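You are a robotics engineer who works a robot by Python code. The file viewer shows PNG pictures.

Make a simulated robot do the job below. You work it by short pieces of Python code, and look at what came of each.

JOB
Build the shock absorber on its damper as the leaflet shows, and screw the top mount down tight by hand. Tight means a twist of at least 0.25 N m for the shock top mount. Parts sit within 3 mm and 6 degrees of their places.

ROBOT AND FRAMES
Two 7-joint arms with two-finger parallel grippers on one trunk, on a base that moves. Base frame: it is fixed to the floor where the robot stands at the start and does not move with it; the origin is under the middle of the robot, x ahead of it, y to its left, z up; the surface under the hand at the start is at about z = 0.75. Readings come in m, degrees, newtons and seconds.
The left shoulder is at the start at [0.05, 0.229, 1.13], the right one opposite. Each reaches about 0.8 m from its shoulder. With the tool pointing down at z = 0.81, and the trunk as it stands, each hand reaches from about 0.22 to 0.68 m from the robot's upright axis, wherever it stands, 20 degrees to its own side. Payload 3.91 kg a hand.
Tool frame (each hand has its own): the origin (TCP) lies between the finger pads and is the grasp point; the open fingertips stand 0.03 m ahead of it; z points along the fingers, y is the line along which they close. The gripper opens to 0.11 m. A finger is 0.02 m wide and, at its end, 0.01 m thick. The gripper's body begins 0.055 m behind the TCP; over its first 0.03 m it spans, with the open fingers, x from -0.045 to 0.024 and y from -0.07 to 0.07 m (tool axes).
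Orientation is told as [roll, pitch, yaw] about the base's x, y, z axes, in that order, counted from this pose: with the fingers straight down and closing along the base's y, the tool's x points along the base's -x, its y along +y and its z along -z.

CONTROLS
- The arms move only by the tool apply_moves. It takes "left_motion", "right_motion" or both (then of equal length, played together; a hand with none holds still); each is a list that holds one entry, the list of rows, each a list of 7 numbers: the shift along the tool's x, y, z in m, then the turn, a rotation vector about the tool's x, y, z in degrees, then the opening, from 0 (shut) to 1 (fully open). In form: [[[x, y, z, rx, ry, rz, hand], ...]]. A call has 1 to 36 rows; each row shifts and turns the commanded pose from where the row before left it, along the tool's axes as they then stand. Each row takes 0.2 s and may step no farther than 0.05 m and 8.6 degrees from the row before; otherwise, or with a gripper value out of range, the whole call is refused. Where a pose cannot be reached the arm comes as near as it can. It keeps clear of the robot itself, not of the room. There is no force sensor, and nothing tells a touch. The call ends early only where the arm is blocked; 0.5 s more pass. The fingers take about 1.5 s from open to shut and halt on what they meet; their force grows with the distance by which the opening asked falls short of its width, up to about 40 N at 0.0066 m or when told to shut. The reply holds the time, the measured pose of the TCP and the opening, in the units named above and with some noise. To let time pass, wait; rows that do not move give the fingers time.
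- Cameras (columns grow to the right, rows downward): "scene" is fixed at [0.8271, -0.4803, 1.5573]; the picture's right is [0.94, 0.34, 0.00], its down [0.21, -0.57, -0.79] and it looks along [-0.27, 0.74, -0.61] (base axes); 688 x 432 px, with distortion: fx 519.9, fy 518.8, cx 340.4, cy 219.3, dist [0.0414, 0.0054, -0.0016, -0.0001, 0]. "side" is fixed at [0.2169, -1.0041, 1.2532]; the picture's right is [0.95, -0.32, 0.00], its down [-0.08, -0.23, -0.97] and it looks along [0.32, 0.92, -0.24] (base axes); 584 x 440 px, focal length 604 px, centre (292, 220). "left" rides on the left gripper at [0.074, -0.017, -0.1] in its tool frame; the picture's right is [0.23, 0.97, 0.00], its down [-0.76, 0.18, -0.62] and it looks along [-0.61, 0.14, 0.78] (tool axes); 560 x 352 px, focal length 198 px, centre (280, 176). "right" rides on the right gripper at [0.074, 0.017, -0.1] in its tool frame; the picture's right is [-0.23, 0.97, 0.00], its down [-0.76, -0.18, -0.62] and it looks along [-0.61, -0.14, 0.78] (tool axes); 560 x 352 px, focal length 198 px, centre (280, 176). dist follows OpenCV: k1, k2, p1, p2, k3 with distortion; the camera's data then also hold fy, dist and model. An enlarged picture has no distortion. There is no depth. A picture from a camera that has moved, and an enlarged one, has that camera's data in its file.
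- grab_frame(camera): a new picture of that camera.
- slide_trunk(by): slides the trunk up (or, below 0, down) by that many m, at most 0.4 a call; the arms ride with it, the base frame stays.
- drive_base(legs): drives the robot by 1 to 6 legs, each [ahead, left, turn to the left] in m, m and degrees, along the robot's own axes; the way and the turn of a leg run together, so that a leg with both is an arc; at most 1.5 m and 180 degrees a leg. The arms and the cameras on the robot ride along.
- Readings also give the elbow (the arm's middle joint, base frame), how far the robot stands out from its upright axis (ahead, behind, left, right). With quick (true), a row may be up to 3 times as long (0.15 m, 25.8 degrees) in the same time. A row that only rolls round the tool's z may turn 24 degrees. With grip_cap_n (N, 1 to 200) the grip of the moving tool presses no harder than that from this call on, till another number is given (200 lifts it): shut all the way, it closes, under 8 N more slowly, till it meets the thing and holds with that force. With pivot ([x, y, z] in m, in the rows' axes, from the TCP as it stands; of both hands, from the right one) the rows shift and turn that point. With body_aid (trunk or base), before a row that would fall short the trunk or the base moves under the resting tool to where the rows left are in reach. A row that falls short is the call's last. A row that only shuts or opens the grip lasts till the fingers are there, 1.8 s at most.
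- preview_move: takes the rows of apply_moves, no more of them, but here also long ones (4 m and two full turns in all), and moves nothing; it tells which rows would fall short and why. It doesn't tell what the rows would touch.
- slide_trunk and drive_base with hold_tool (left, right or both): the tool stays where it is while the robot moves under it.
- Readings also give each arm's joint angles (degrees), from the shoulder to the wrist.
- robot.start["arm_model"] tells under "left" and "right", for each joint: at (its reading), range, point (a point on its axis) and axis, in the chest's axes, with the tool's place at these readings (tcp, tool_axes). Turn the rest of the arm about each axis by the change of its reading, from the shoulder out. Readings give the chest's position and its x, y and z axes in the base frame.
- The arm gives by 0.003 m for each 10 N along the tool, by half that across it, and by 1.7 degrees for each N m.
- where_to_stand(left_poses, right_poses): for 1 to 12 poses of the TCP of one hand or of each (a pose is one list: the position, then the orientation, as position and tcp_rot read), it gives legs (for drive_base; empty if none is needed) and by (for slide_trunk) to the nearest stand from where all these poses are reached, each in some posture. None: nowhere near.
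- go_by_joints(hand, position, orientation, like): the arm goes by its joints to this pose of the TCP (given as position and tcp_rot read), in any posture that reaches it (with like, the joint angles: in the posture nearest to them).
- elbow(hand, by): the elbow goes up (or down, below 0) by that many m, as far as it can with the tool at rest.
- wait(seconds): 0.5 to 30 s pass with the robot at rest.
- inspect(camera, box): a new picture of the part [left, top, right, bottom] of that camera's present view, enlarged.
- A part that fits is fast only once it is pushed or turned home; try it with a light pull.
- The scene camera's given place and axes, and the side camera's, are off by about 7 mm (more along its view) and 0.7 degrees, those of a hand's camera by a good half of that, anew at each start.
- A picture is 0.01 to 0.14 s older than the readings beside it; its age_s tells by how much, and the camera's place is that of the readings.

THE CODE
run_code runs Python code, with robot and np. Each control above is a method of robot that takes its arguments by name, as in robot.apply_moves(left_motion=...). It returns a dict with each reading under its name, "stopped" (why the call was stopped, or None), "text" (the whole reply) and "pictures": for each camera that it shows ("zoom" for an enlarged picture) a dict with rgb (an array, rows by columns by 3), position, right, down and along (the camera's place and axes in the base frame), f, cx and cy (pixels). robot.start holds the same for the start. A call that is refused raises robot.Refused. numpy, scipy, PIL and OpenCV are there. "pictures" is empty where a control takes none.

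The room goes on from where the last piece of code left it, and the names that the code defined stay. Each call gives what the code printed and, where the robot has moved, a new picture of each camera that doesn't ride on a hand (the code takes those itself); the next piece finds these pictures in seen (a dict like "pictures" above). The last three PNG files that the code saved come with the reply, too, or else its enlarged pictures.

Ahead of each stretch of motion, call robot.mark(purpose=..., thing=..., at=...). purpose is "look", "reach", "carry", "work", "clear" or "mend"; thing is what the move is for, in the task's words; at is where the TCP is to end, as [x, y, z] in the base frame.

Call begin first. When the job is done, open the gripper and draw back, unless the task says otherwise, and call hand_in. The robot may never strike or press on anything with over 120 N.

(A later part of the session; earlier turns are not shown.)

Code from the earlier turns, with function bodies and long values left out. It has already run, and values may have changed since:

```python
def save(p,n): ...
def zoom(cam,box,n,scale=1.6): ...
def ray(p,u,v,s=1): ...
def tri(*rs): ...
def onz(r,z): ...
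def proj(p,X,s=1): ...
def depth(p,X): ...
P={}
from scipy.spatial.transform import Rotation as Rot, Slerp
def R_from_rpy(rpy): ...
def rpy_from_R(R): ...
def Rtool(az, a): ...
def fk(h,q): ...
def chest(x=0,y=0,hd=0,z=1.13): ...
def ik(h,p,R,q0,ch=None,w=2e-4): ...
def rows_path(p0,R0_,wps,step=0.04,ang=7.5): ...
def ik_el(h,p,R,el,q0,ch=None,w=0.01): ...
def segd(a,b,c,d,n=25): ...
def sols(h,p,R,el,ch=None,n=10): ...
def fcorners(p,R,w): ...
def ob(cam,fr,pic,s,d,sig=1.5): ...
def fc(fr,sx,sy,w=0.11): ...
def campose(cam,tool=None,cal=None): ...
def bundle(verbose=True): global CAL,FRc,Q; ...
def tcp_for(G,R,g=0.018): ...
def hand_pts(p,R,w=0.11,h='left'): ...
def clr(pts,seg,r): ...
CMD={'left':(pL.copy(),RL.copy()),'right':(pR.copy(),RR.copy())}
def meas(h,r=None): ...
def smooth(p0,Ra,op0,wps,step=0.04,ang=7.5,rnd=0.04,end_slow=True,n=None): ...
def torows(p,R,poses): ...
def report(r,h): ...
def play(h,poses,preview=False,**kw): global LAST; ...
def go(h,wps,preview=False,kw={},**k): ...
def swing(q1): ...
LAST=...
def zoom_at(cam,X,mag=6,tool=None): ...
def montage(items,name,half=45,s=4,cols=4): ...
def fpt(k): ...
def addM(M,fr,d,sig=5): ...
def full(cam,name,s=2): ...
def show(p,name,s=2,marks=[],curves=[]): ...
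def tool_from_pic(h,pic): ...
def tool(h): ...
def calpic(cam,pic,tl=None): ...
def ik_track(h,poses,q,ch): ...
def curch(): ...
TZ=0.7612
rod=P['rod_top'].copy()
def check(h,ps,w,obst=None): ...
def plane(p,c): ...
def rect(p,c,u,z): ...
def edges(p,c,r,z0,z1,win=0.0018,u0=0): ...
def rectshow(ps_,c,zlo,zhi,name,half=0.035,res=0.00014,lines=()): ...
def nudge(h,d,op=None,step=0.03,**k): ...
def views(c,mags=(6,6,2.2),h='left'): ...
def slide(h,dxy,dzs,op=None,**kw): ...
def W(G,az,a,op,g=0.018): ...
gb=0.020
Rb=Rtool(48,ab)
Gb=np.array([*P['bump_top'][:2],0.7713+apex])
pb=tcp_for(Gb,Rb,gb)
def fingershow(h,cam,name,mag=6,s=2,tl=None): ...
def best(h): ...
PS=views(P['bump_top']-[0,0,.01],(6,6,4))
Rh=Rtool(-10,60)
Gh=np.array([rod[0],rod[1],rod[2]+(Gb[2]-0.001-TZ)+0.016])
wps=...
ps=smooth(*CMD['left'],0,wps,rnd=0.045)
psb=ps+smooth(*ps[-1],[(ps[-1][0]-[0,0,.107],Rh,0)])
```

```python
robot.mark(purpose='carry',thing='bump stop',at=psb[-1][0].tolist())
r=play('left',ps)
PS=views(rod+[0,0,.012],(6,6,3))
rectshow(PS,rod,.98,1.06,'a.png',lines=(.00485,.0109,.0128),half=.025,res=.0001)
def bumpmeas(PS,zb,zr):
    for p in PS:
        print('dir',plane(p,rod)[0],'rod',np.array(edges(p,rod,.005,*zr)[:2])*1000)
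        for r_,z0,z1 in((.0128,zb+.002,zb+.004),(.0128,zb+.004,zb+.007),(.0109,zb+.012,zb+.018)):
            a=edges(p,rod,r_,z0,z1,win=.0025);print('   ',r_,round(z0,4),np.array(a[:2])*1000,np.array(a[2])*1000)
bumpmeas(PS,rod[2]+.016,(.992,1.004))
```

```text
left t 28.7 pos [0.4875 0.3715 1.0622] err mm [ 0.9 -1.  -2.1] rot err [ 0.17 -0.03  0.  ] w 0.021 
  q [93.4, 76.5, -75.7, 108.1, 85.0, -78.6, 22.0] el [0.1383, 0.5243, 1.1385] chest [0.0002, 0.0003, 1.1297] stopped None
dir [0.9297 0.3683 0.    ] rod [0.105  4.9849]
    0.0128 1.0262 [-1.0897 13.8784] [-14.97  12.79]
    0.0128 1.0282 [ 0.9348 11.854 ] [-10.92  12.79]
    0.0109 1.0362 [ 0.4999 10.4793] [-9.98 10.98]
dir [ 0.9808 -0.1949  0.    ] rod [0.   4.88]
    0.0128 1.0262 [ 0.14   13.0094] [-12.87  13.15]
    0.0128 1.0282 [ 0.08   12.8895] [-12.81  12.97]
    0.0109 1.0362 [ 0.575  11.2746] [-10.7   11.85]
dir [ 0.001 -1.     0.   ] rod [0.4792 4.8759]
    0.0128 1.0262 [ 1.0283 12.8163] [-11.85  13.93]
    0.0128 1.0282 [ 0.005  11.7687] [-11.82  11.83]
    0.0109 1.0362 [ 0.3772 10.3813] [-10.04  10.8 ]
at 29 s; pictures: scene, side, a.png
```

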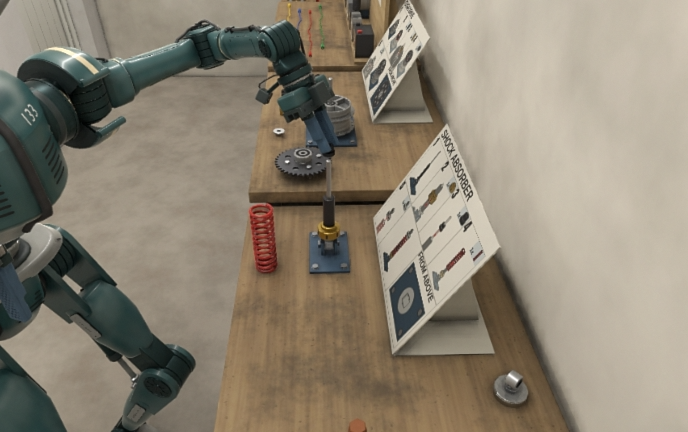

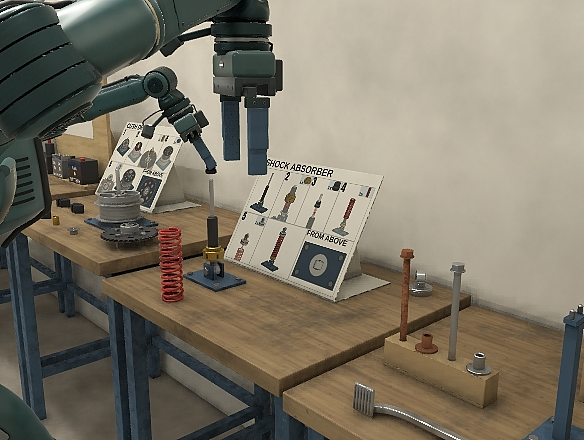

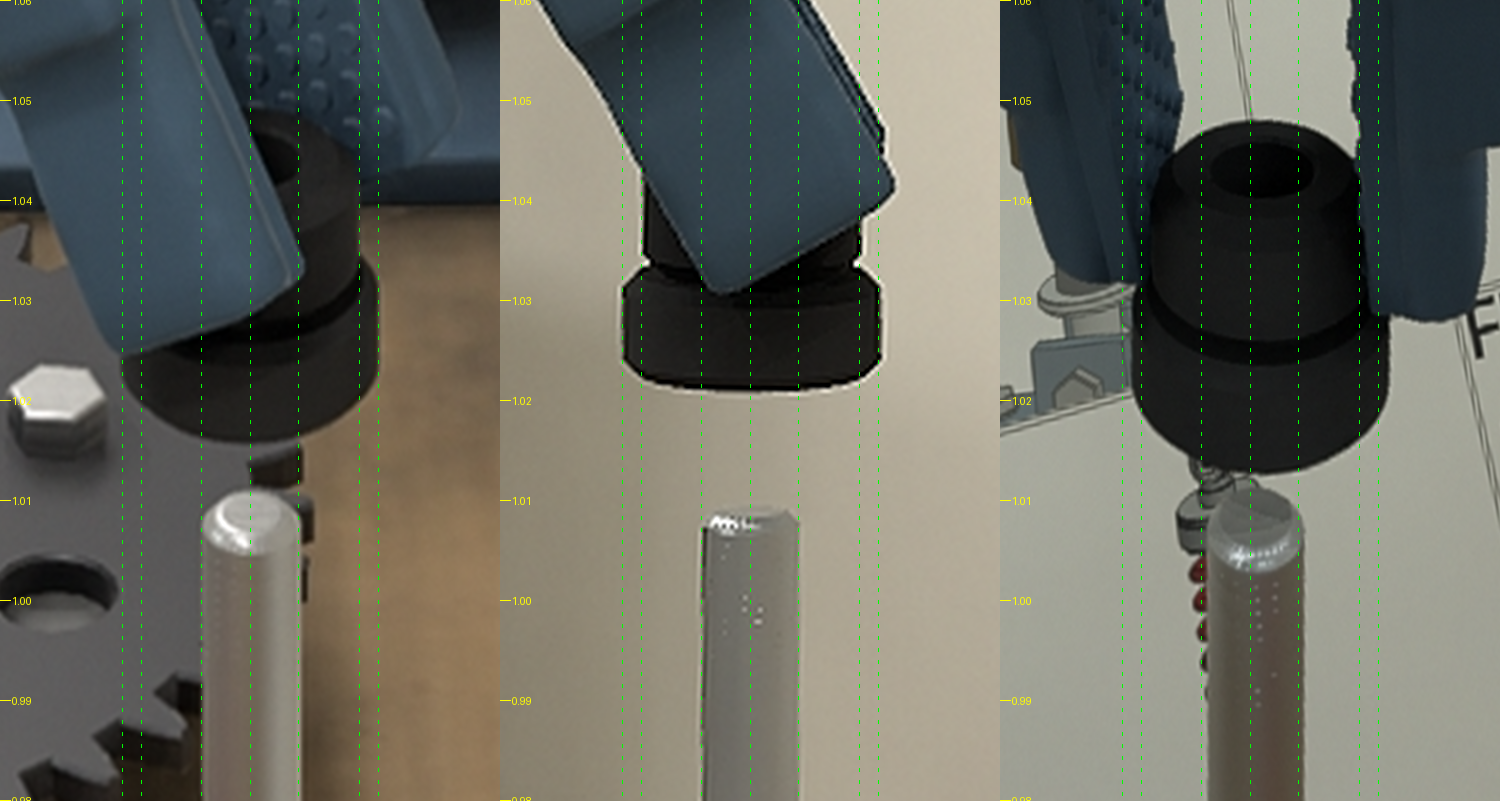

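```python
r=slide('left',(0,.0005),[.005,.005,.003])
PS=views(rod+[0,0,.005],(6,6,3))
rectshow(PS,rod,.97,1.05,'a.png',lines=(.00485,.0109,.0128),half=.025,res=.0001)
bumpmeas(PS,rod[2]+.002,(.98,.995))
```

```text
left t 29.8 pos [0.4861 0.3725 1.0505] err mm [-0.5 -0.5 -0.8] rot err [ 0.17 -0.03  0.1 ] w 0.021 
  q [92.0, 77.3, -76.3, 108.9, 84.1, -76.8, 22.3] el [0.1394, 0.526, 1.1355] chest [0.0, 0.0003, 1.1297] stopped None
dir [0.9297 0.3683 0.    ] rod [0.105  4.9849]
    0.0128 1.0122 [-1.4047 13.1136] [-14.52  11.71]
    0.0128 1.0142 [ 0.26   11.4491] [-11.19  11.71]
    0.0109 1.0222 [-0.9099 10.5393] [-11.45   9.63]
dir [ 0.9808 -0.1949  0.    ] rod [0.015 4.835]
    0.0128 1.0122 [-1.6449 12.8744] [-14.52  11.23]
    0.0128 1.0142 [-1.6449 12.9044] [-14.55  11.26]
    0.0109 1.0222 [-1.6449 10.9446] [-12.59   9.3 ]
dir [-0.009 -1.     0.   ] rod [-0.1797  4.8162]
    0.0128 1.0122 [-0.4251 12.8467] [-13.35  12.49]
    0.0128 1.0142 [-0.3806 12.8615] [-13.32  12.55]
    0.0109 1.0222 [-1.3924 11.4616] [-12.92  10.11]
at 30 s; pictures: scene, side, a.png
```

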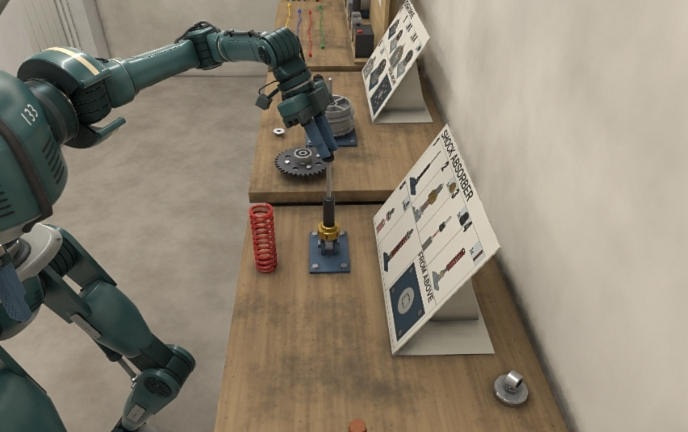

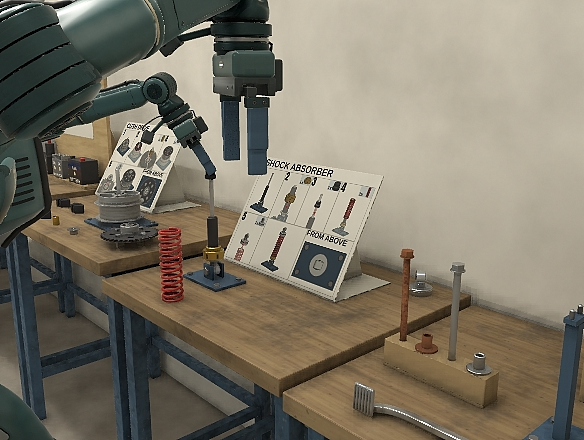

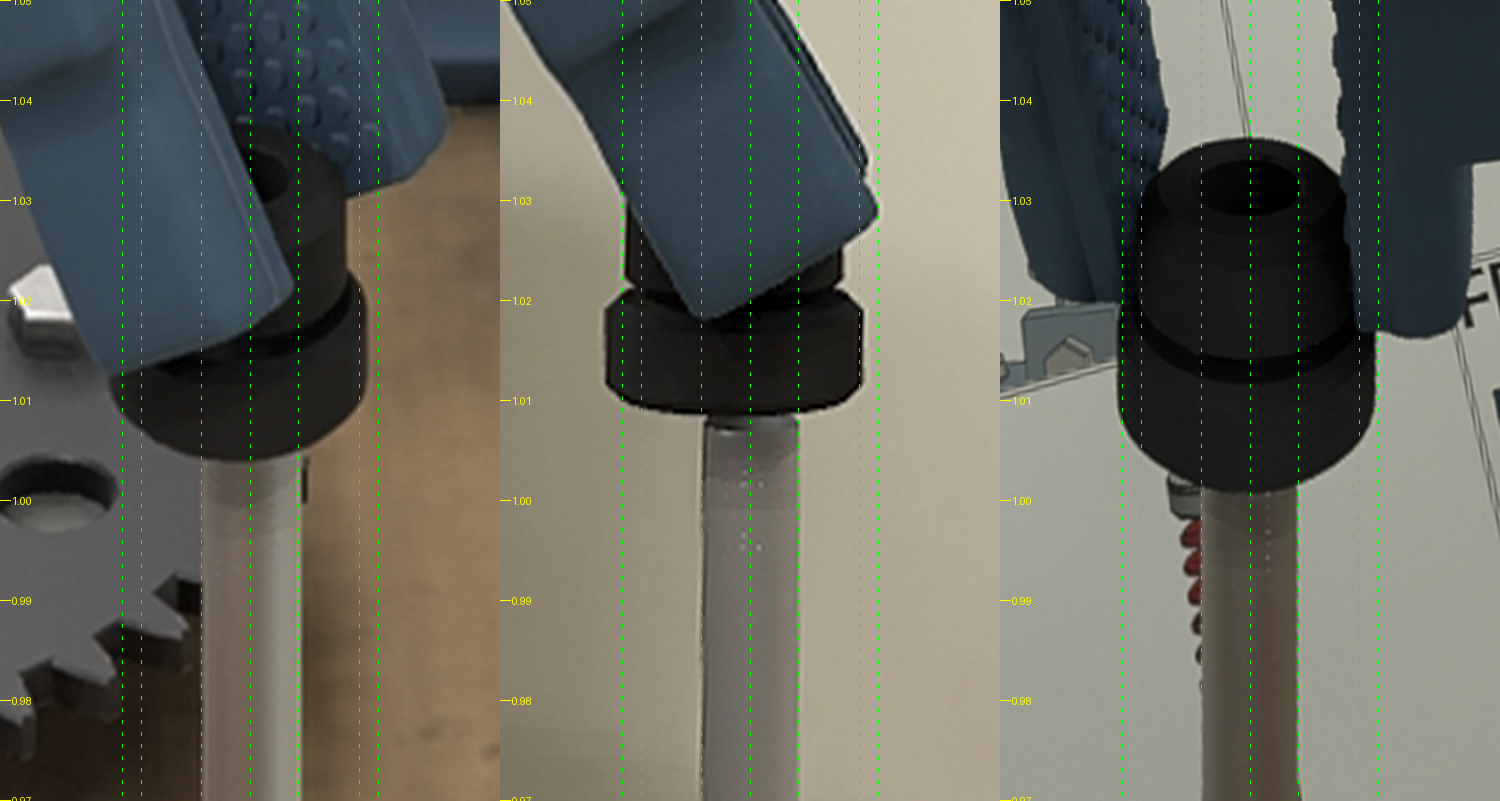

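```python
r=slide('left',(.0016,-.0002),[.001])
PS=views(rod+[0,0,.005],(6,6,3))
rectshow(PS,rod,.97,1.05,'a.png',lines=(.00485,.0109,.0128),half=.025,res=.0001)
bumpmeas(PS,rod[2]+.002,(.98,.995))
```

```text
left t 30.4 pos [0.4876 0.3717 1.0505] err mm [-0.6 -1.1  0.2] rot err [ 0.17 -0.03  0.1 ] w 0.021 
  q [91.9, 76.9, -76.3, 108.5, 84.0, -76.8, 22.3] el [0.1368, 0.5263, 1.1378] chest [0.0002, 0.0003, 1.1297] stopped None
dir [0.9297 0.3683 0.    ] rod [0.105  4.9849]
    0.0128 1.0122 [ 0.125  13.5335] [-13.41  13.66]
    0.0128 1.0142 [-0.6548 14.3132] [-14.97  13.66]
    0.0109 1.0222 [-0.055  11.5741] [-11.63  11.52]
dir [ 0.9808 -0.1949  0.    ] rod [0.015 4.835]
    0.0128 1.0122 [ 0.8599 12.9794] [-12.12  13.84]
    0.0128 1.0142 [ 0.8749 12.9644] [-12.09  13.84]
    0.0109 1.0222 [ 0.9199 10.9597] [-10.04  11.88]
dir [ 0.0044 -1.      0.    ] rod [0.7937 4.7709]
    0.0128 1.0122 [ 1.1173 12.5477] [-11.49  13.75]
    0.0128 1.0142 [ 1.1469 12.5476] [-11.46  13.78]
    0.0109 1.0222 [ 0.1685 11.1797] [-11.06  11.4 ]
at 30 s; pictures: scene, side, a.png
```

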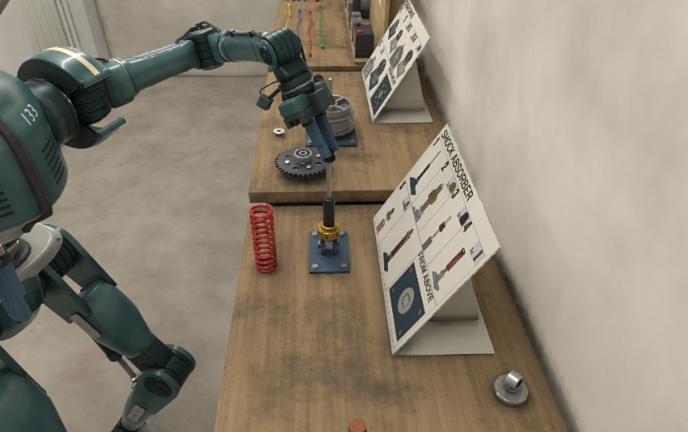

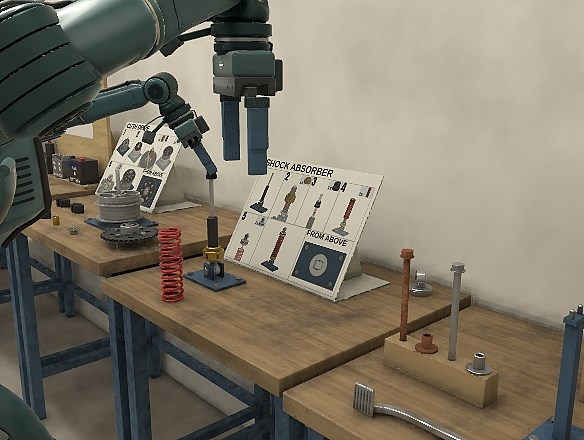

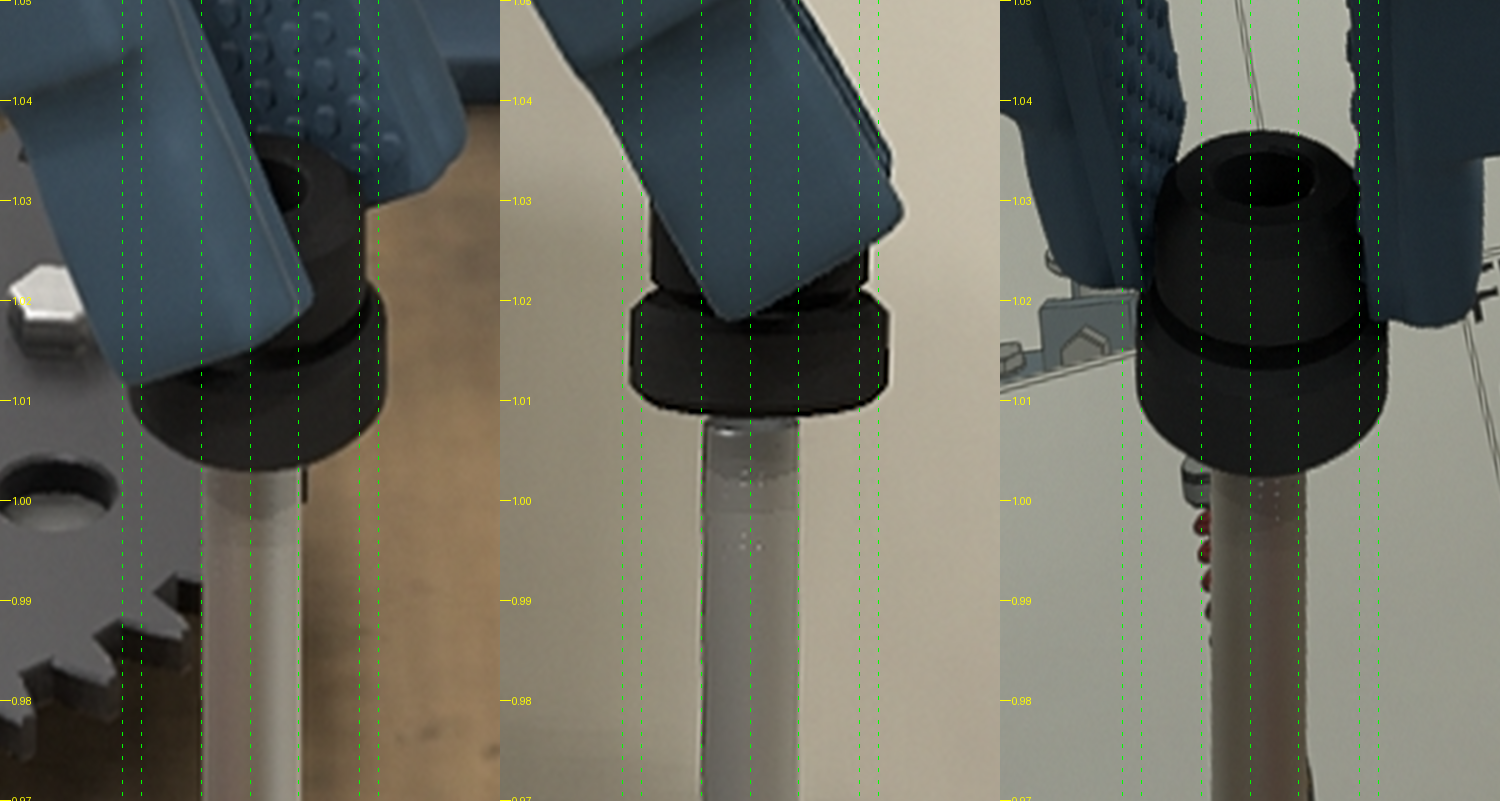

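```python
r=slide('left',(-.0001,.0001),[.002,.002,.002])
PS=views(rod+[0,0,.005],(6,6,3))
rectshow(PS,rod,.965,1.045,'a.png',lines=(.00485,.0109,.0128),half=.025,res=.0001)
bumpmeas(PS,rod[2]-.003,(.975,.99))
```

```text
left t 31.5 pos [0.4878 0.3718 1.0443] err mm [-0.3 -1.1  0. ] rot err [ 0.09 -0.02  0.05] w 0.021 
  q [91.1, 77.4, -76.6, 108.9, 83.7, -75.8, 22.2] el [0.1364, 0.528, 1.1366] chest [0.0001, 0.0001, 1.1297] stopped None
dir [0.9297 0.3683 0.    ] rod [0.12   4.9699]
    0.0128 1.0072 [-0.8798 14.0583] [-14.94  13.18]
    0.0128 1.0092 [-0.8048 13.9533] [-14.76  13.15]
    0.0109 1.0172 [1.2049 9.9544] [-8.75 11.16]
dir [ 0.9808 -0.1949  0.    ] rod [-0.03  4.79]
    0.0128 1.0072 [-0.055  12.9644] [-13.02  12.91]
    0.0128 1.0092 [-0.025  12.9944] [-13.02  12.97]
    0.0109 1.0172 [ 0.425  11.2746] [-10.85  11.7 ]
dir [-0.0108 -0.9999  0.    ] rod [-0.2546  4.8011]
    0.0128 1.0072 [-0.529  12.6529] [-13.26  12.19]
    0.0128 1.0092 [-0.4844 12.6971] [-13.26  12.28]
    0.0109 1.0172 [-1.1266 10.246 ] [-11.42   9.15]
at 31 s; pictures: scene, side, a.png
```

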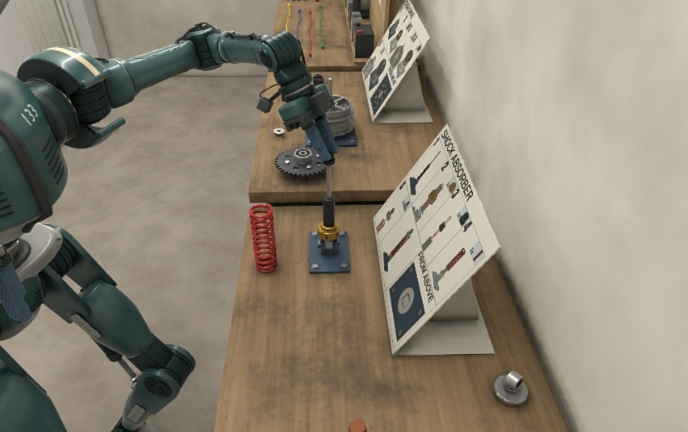

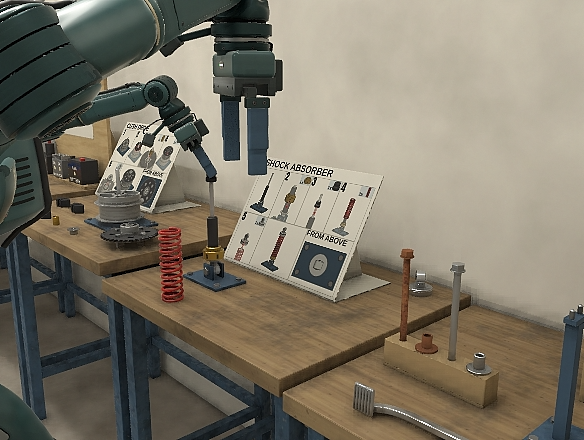

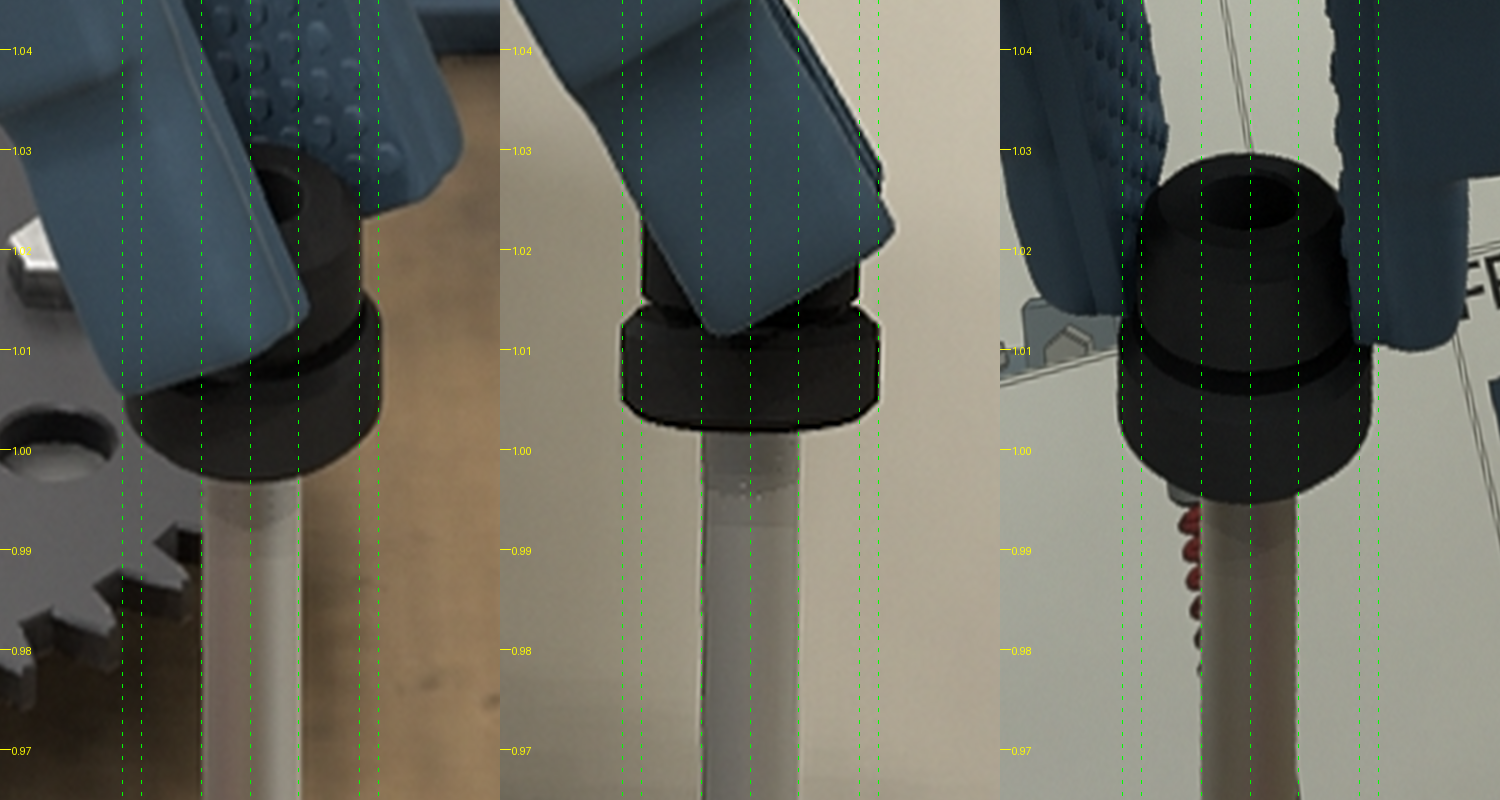

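```python
r=slide('left',(0,-.0001),[.003,.006,.009,.012,.013,.013,.012,.009,.005,.003,.0015])
PS=views([*rod[:2],.925],(6,6,3))
rectshow(PS,rod,.89,.97,'a.png',lines=(.00485,.0109,.0128),half=.025,res=.0001)
```

```text
left t 34.0 pos [0.4882 0.3739 0.9593] err mm [0.1 1.1 1.5] rot err [-0.  -0.  -0.1] w 0.021 
  q [80.8, 78.9, -81.0, 110.6, 76.5, -62.9, 24.3] el [0.1282, 0.5278, 1.1203] chest [-0.0003, 0.0001, 1.1297] stopped None
at 34 s; pictures: scene, side, a.png
```

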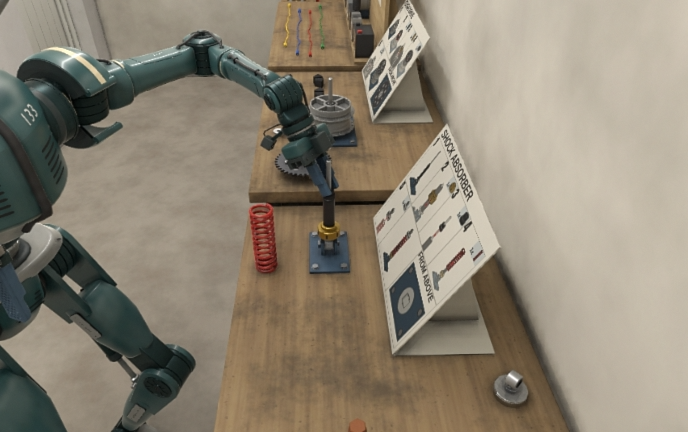

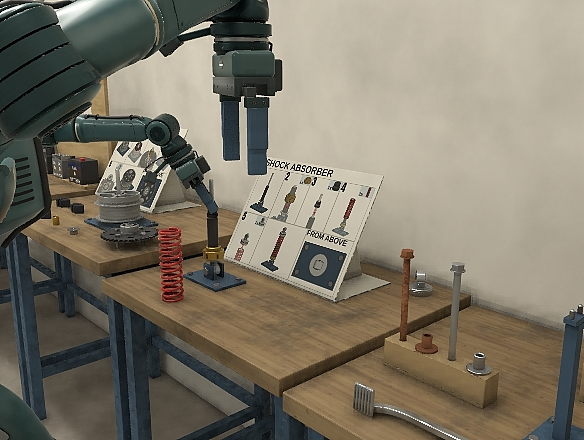

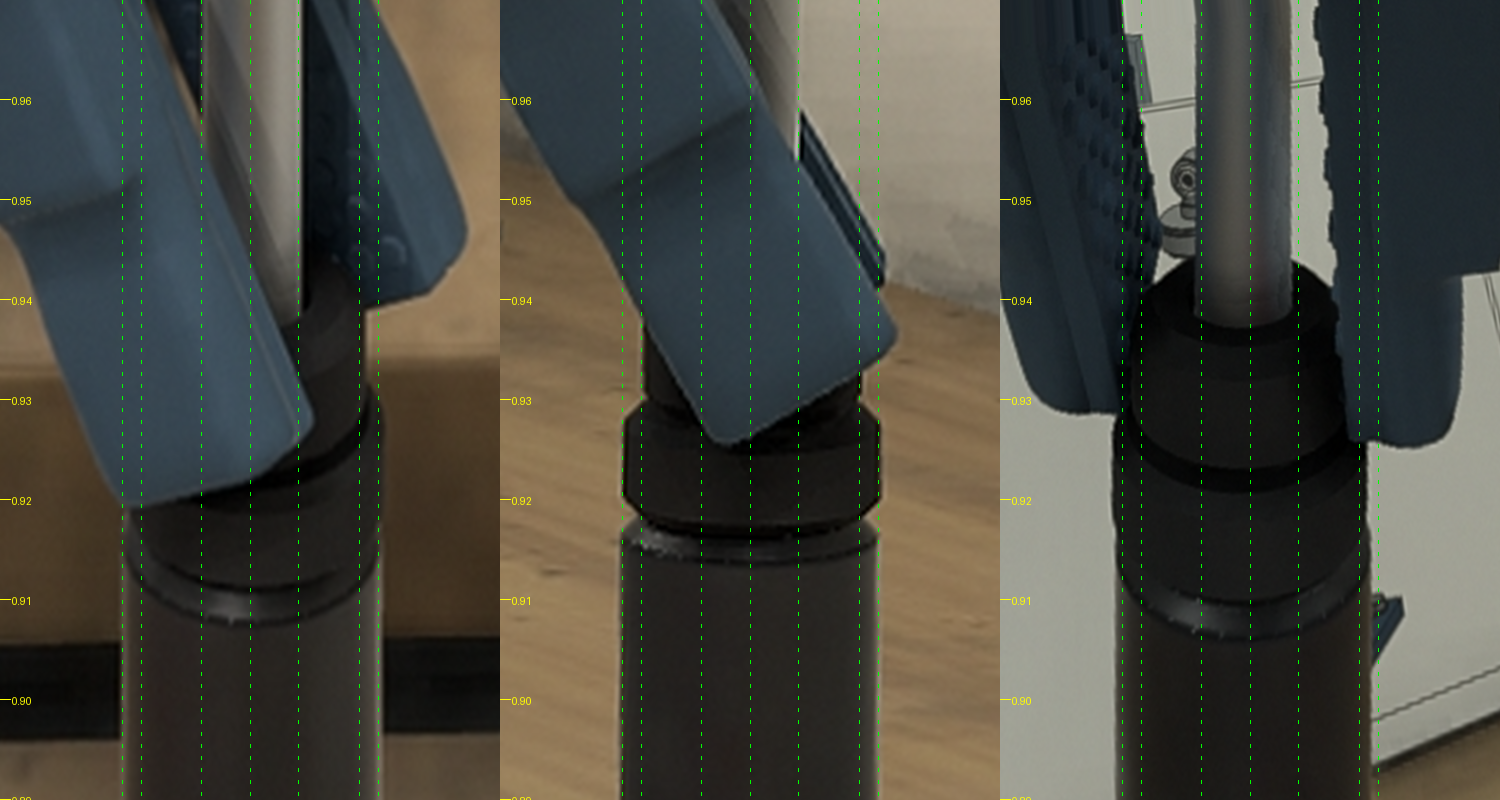

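```python
sp=P['spring_top'].copy()
PS=[zoom_at('scene',[*sp[:2],.84],4),zoom_at('side',[*sp[:2],.84],4.5)]
rectshow(PS,sp,.735,.945,'a.png',lines=(.0185,.0245),half=.04,res=.0002)
Rs=Rtool(-22,60);gs=0.006
Gs=np.array([sp[0],sp[1],0.895]);psg=tcp_for(Gs,Rs,gs)
wps=[W([.462,.375,.965],-10,60,.5,gb),W([.39,.295,.972],-22,60,.72,gb),(psg+[-.002,.001,.045],Rs,.72)]
ps=smooth(*CMD['left'],.36,wps,rnd=0.035)
psb=ps+smooth(*ps[-1],[(psg,Rs,.72)],step=.025)
Rh=Rtool(-15,60);Gh=np.array([rod[0],rod[1],rod[2]+(0.895-TZ)+0.02])
psc=smooth(psg,Rs,0,[(psg+[0.01,0.008,.2],Rs,0),(tcp_for(Gh+[-.05,-.04,.015],Rh,gs),Rh,0),(tcp_for(Gh+[0,0,.01],Rh,gs),Rh,0),(tcp_for(Gh,Rh,gs),Rh,0)])
check('left',psb+psc,.06);play('left',psb+psc,preview=True);
```

```text
[0.472 0.375 0.969] [ 82.  82. -80. 114.  77. -64.  25.] e0.0000 el [0.11 0.53 1.12] hand: rod 0.027 spr 0.080 arm: rod 0.173 spr 0.234
[0.448 0.366 0.98 ] [ 83.  85. -79. 119.  79. -66.  25.] e0.0000 el [0.1  0.54 1.13] hand: rod 0.023 spr 0.059 arm: rod 0.197 spr 0.243
[0.425 0.347 0.985] [ 83.  87. -79. 125.  80. -66.  25.] e0.0000 el [0.08 0.54 1.13] hand: rod 0.027 spr 0.039 arm: rod 0.216 spr 0.246
[0.403 0.323 0.987] [ 83.  89. -79. 131.  80. -66.  26.] e0.0000 el [0.08 0.54 1.13] hand: rod 0.047 spr 0.035 arm: rod 0.234 spr 0.247
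[0.387 0.303 0.98 ] [ 83.  89. -79. 135.  79. -66.  28.] e0.0000 el [0.08 0.54 1.13] hand: rod 0.068 spr 0.028 arm: rod 0.243 spr 0.240
[0.38  0.286 0.96 ] [ 80.  88. -81. 137.  74. -63.  31.] e0.0000 el [0.08 0.54 1.13] hand: rod 0.083 spr 0.013 arm: rod 0.241 spr 0.222
[0.379 0.28  0.945] [ 79.  87. -83. 138.  70. -62.  34.] e0.0000 el [0.09 0.54 1.12] hand: rod 0.087 spr 0.017 arm: rod 0.236 spr 0.207
[0.379 0.28  0.936] [ 78.  86. -84. 138.  68. -60.  34.] e0.0000 el [0.09 0.54 1.12] hand: rod 0.087 spr 0.017 arm: rod 0.232 spr 0.199
[0.38  0.28  0.922] [ 76.  86. -86. 137.  65. -58.  35.] e0.0000 el [0.09 0.54 1.12] hand: rod 0.087 spr 0.017 arm: rod 0.226 spr 0.186
[0.381 0.279 0.907] [ 74.  85. -87. 136.  62. -57.  36.] e0.0000 el [0.09 0.54 1.12] hand: rod 0.086 spr 0.017 arm: rod 0.221 spr 0.173
[0.381 0.279 0.9  ] [ 73.  85. -88. 136.  60. -56.  37.] e0.0000 el [0.1  0.54 1.12] hand: rod 0.086 spr 0.017 arm: rod 0.219 spr 0.167
[0.382 0.28  0.923] [ 76.  86. -86. 137.  65. -59.  35.] e0.0000 el [0.09 0.54 1.12] hand: rod 0.085 spr 0.016 arm: rod 0.224 spr 0.186
[0.384 0.282 0.961] [ 81.  86. -82. 137.  73. -64.  32.] e0.0000 el [0.09 0.54 1.13] hand: rod 0.082 spr 0.016 arm: rod 0.238 spr 0.220
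[0.386 0.283 0.998] [ 85.  86. -77. 136.  81. -70.  31.] e0.0000 el [0.09 0.54 1.13] hand: rod 0.080 spr 0.048 arm: rod 0.257 spr 0.254
[0.388 0.285 1.036] [ 90.  84. -73. 134.  87. -75.  29.] e0.0000 el [0.1  0.54 1.14] hand: rod 0.078 spr 0.085 arm: rod 0.280 spr 0.290
[0.39  0.287 1.073] [ 94.  82. -70. 131.  92. -81.  29.] e0.0002 el [0.11 0.53 1.14] hand: rod 0.086 spr 0.121 arm: rod 0.305 spr 0.324
[0.399 0.294 1.107] [ 98.  79. -67. 126.  95. -87.  28.] e0.0000 el [0.13 0.53 1.15] hand: rod 0.100 spr 0.155 arm: rod 0.325 spr 0.350
[0.415 0.307 1.138] [100.  76. -66. 119.  96. -92.  27.] e0.0000 el [0.14 0.52 1.16] hand: rod 0.113 spr 0.186 arm: rod 0.337 spr 0.367
[0.435 0.324 1.164] [103.  72. -65. 112.  95. -95.  25.] e0.0000 el [0.16 0.52 1.16] hand: rod 0.129 spr 0.213 arm: rod 0.343 spr 0.377
[0.458 0.343 1.177] [104.  70. -65. 104.  94. -97.  21.] e0.0000 el [0.17 0.51 1.17] hand: rod 0.139 spr 0.230 arm: rod 0.341 spr 0.379
[0.485 0.365 1.176] [103.  68. -66.  97.  92. -96.  15.] e0.0000 el [0.18 0.51 1.17] hand: rod 0.139 spr 0.239 arm: rod 0.331 spr 0.375
[0.494 0.372 1.167] [102.  68. -67.  96.  91. -94.  14.] e0.0000 el [0.18 0.51 1.16] hand: rod 0.131 spr 0.234 arm: rod 0.323 spr 0.371
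22 every row is in reach
at 34 s; pictures: scene, side, a.png
```

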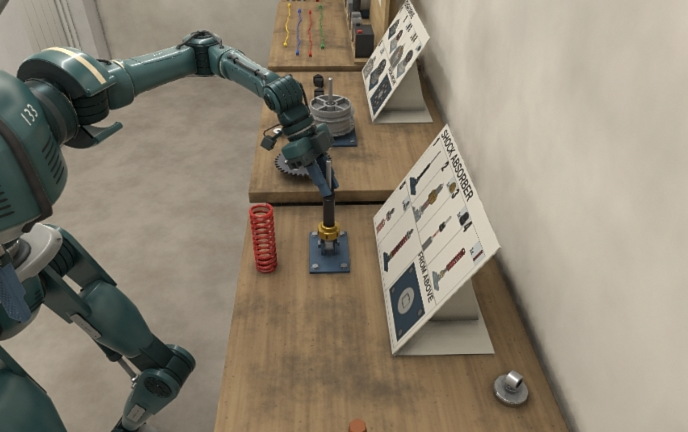

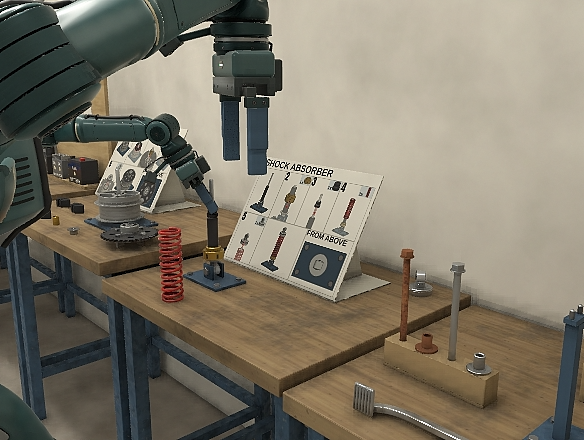

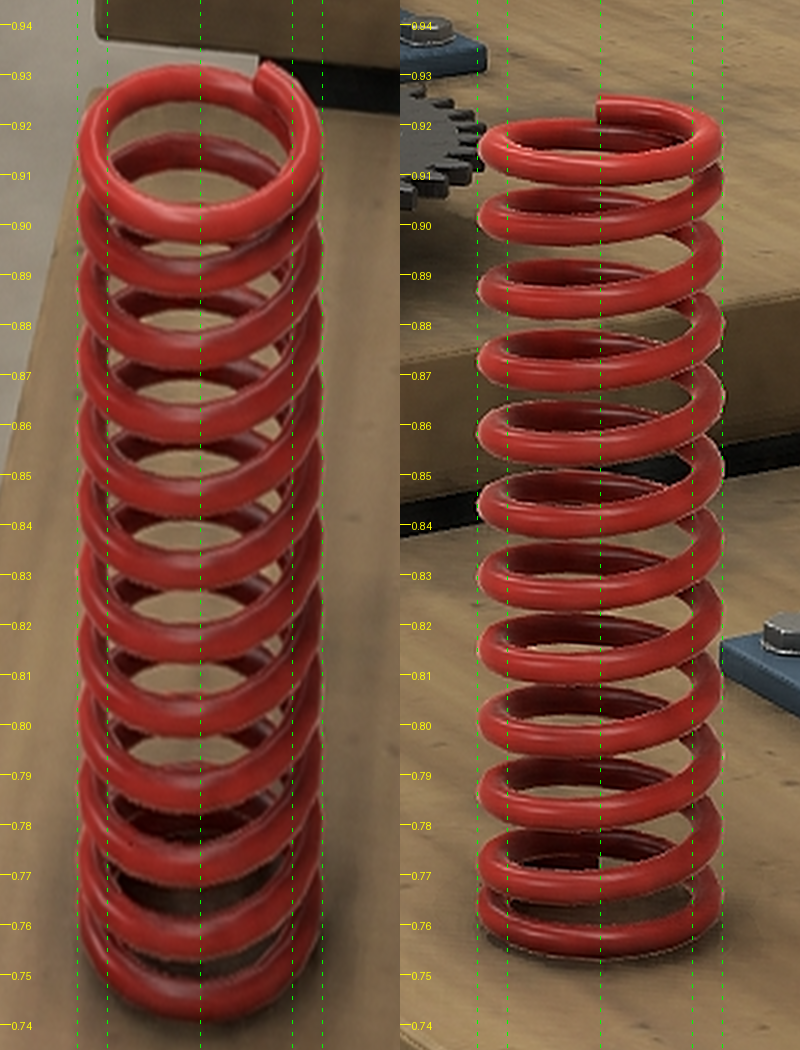

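```python
wps=[W([.462,.375,.965],-10,60,.5,gb),W([.40,.30,.972],-22,60,.72,gb),(psg+[-.002,.001,.062],Rs,.72)]
ps=smooth(*CMD['left'],.36,wps,rnd=0.03)
robot.mark(purpose='clear',thing='bump stop',at=ps[1][0].tolist())
r=play('left',[(*CMD['left'],.36)])
robot.mark(purpose='reach',thing='spring',at=psg.tolist())
r=play('left',ps)
PS=[zoom_at('scene',[*sp[:2],.86],4),zoom_at('side',[*sp[:2],.86],4),zoom_at('left',[*sp[:2],.88],1.5)]
rectshow(PS,sp,.745,.96,'a.png',lines=(.0185,.0245),half=.05,res=.0002)
rectshow([zoom_at('scene',[*rod[:2],.92],4),zoom_at('side',[*rod[:2],.92],4)],rod,.80,1.02,'b.png',lines=(.0128,),half=.04,res=.00025)
```

```text
left t 34.5 pos [0.4891 0.3741 0.957 ] err mm [ 1.   1.3 -0.8] rot err [-0.  -0.  -0.1] w 0.04 
  q [80.8, 78.9, -81.1, 110.4, 76.5, -62.7, 24.3] el [0.1311, 0.5293, 1.1222] chest [0.0, 0.0003, 1.1297] stopped None
left t 36.3 pos [0.379  0.2812 0.9646] err mm [0.1 1.  2.4] rot err [ 0.08 -0.03 -0.05] w 0.079 
  q [78.6, 86.7, -78.8, 137.8, 73.7, -64.4, 32.5] el [0.0886, 0.5353, 1.1275] chest [0.0001, 0.0003, 1.1297] stopped None
at 36 s; pictures: scene, side, a.png, b.png
```

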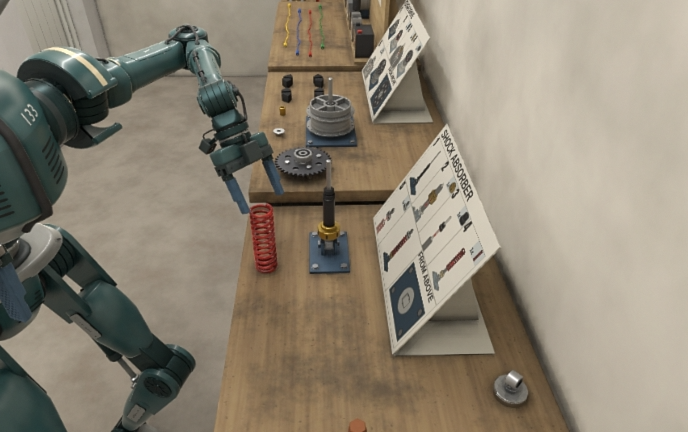

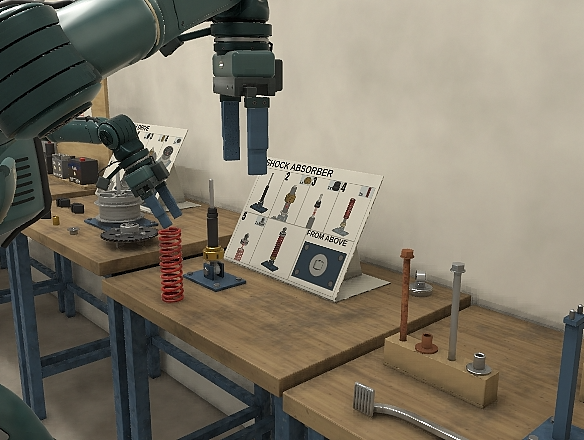

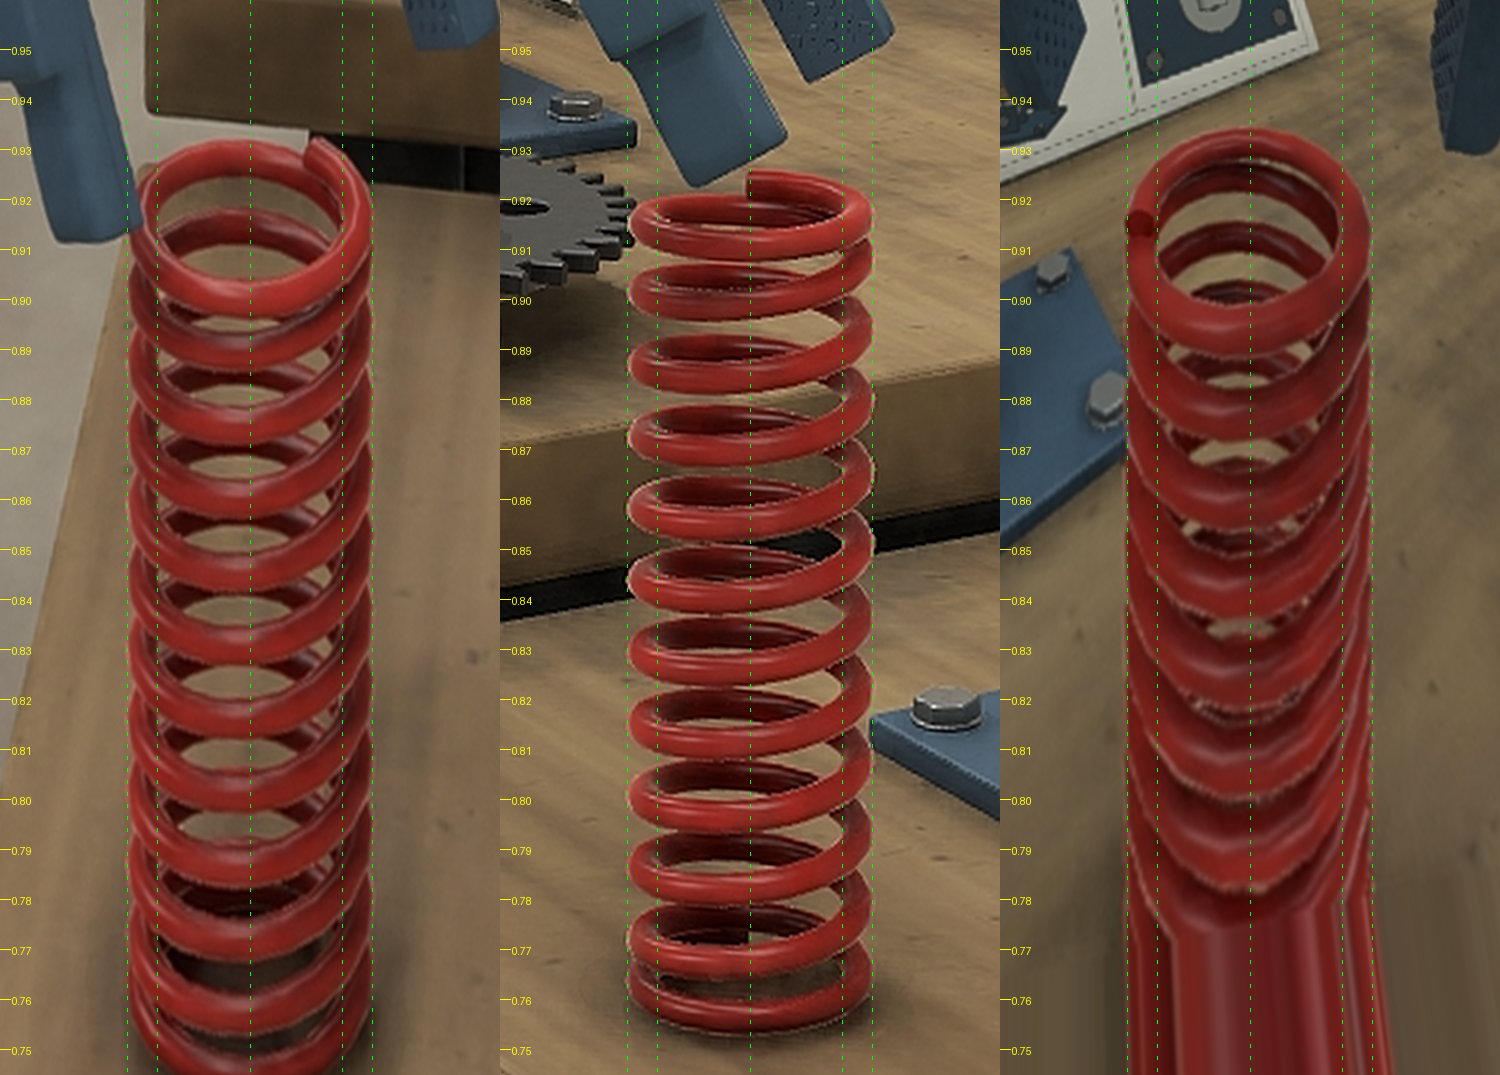

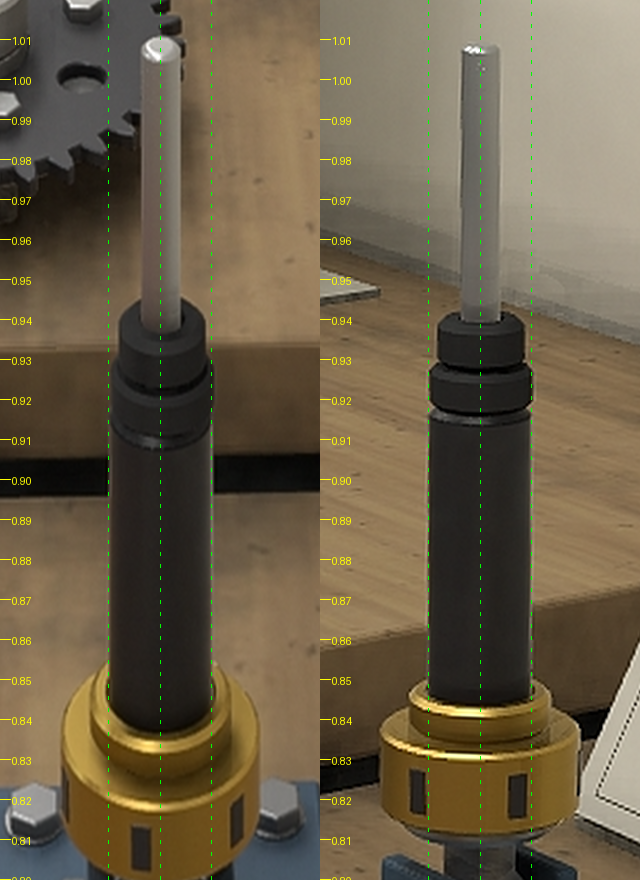

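```python
r=go('left',[(psg+[0,-.0005,0],Rs,.66)],step=.022)
print('from wanted',(best('left')[0]-psg)*1000)
r=play('left',[(*CMD['left'],0)],grip_cap_n=30)
PS=[zoom_at('scene',[*sp[:2],.86],4),zoom_at('side',[*sp[:2],.86],4),zoom_at('left',[*sp[:2],.85],1.5)]
rectshow(PS,sp,.745,.96,'a.png',lines=(.0185,.0245),half=.05,res=.0002)
```

```text
left t 37.8 pos [0.381  0.2782 0.9012] err mm [ 0.1 -0.5  1. ] rot err [ 0.08 -0.03  0.05] w 0.0731 
  q [69.9, 84.7, -84.6, 136.1, 60.4, -56.0, 36.8] el [0.0959, 0.5334, 1.1149] chest [0.0001, 0.0003, 1.1297] stopped None
from wanted [ 0.2516 -0.2531  0.8693]
left t 38.9 pos [0.3808 0.2782 0.901 ] err mm [-0.1 -0.5  0.8] rot err [ 0.08 -0.03  0.05] w 0.0484 
  q [69.9, 84.8, -84.7, 136.1, 60.3, -56.0, 36.8] el [0.0959, 0.5334, 1.1149] chest [0.0001, 0.0003, 1.1297] stopped None
at 39 s; pictures: scene, side, a.png
```

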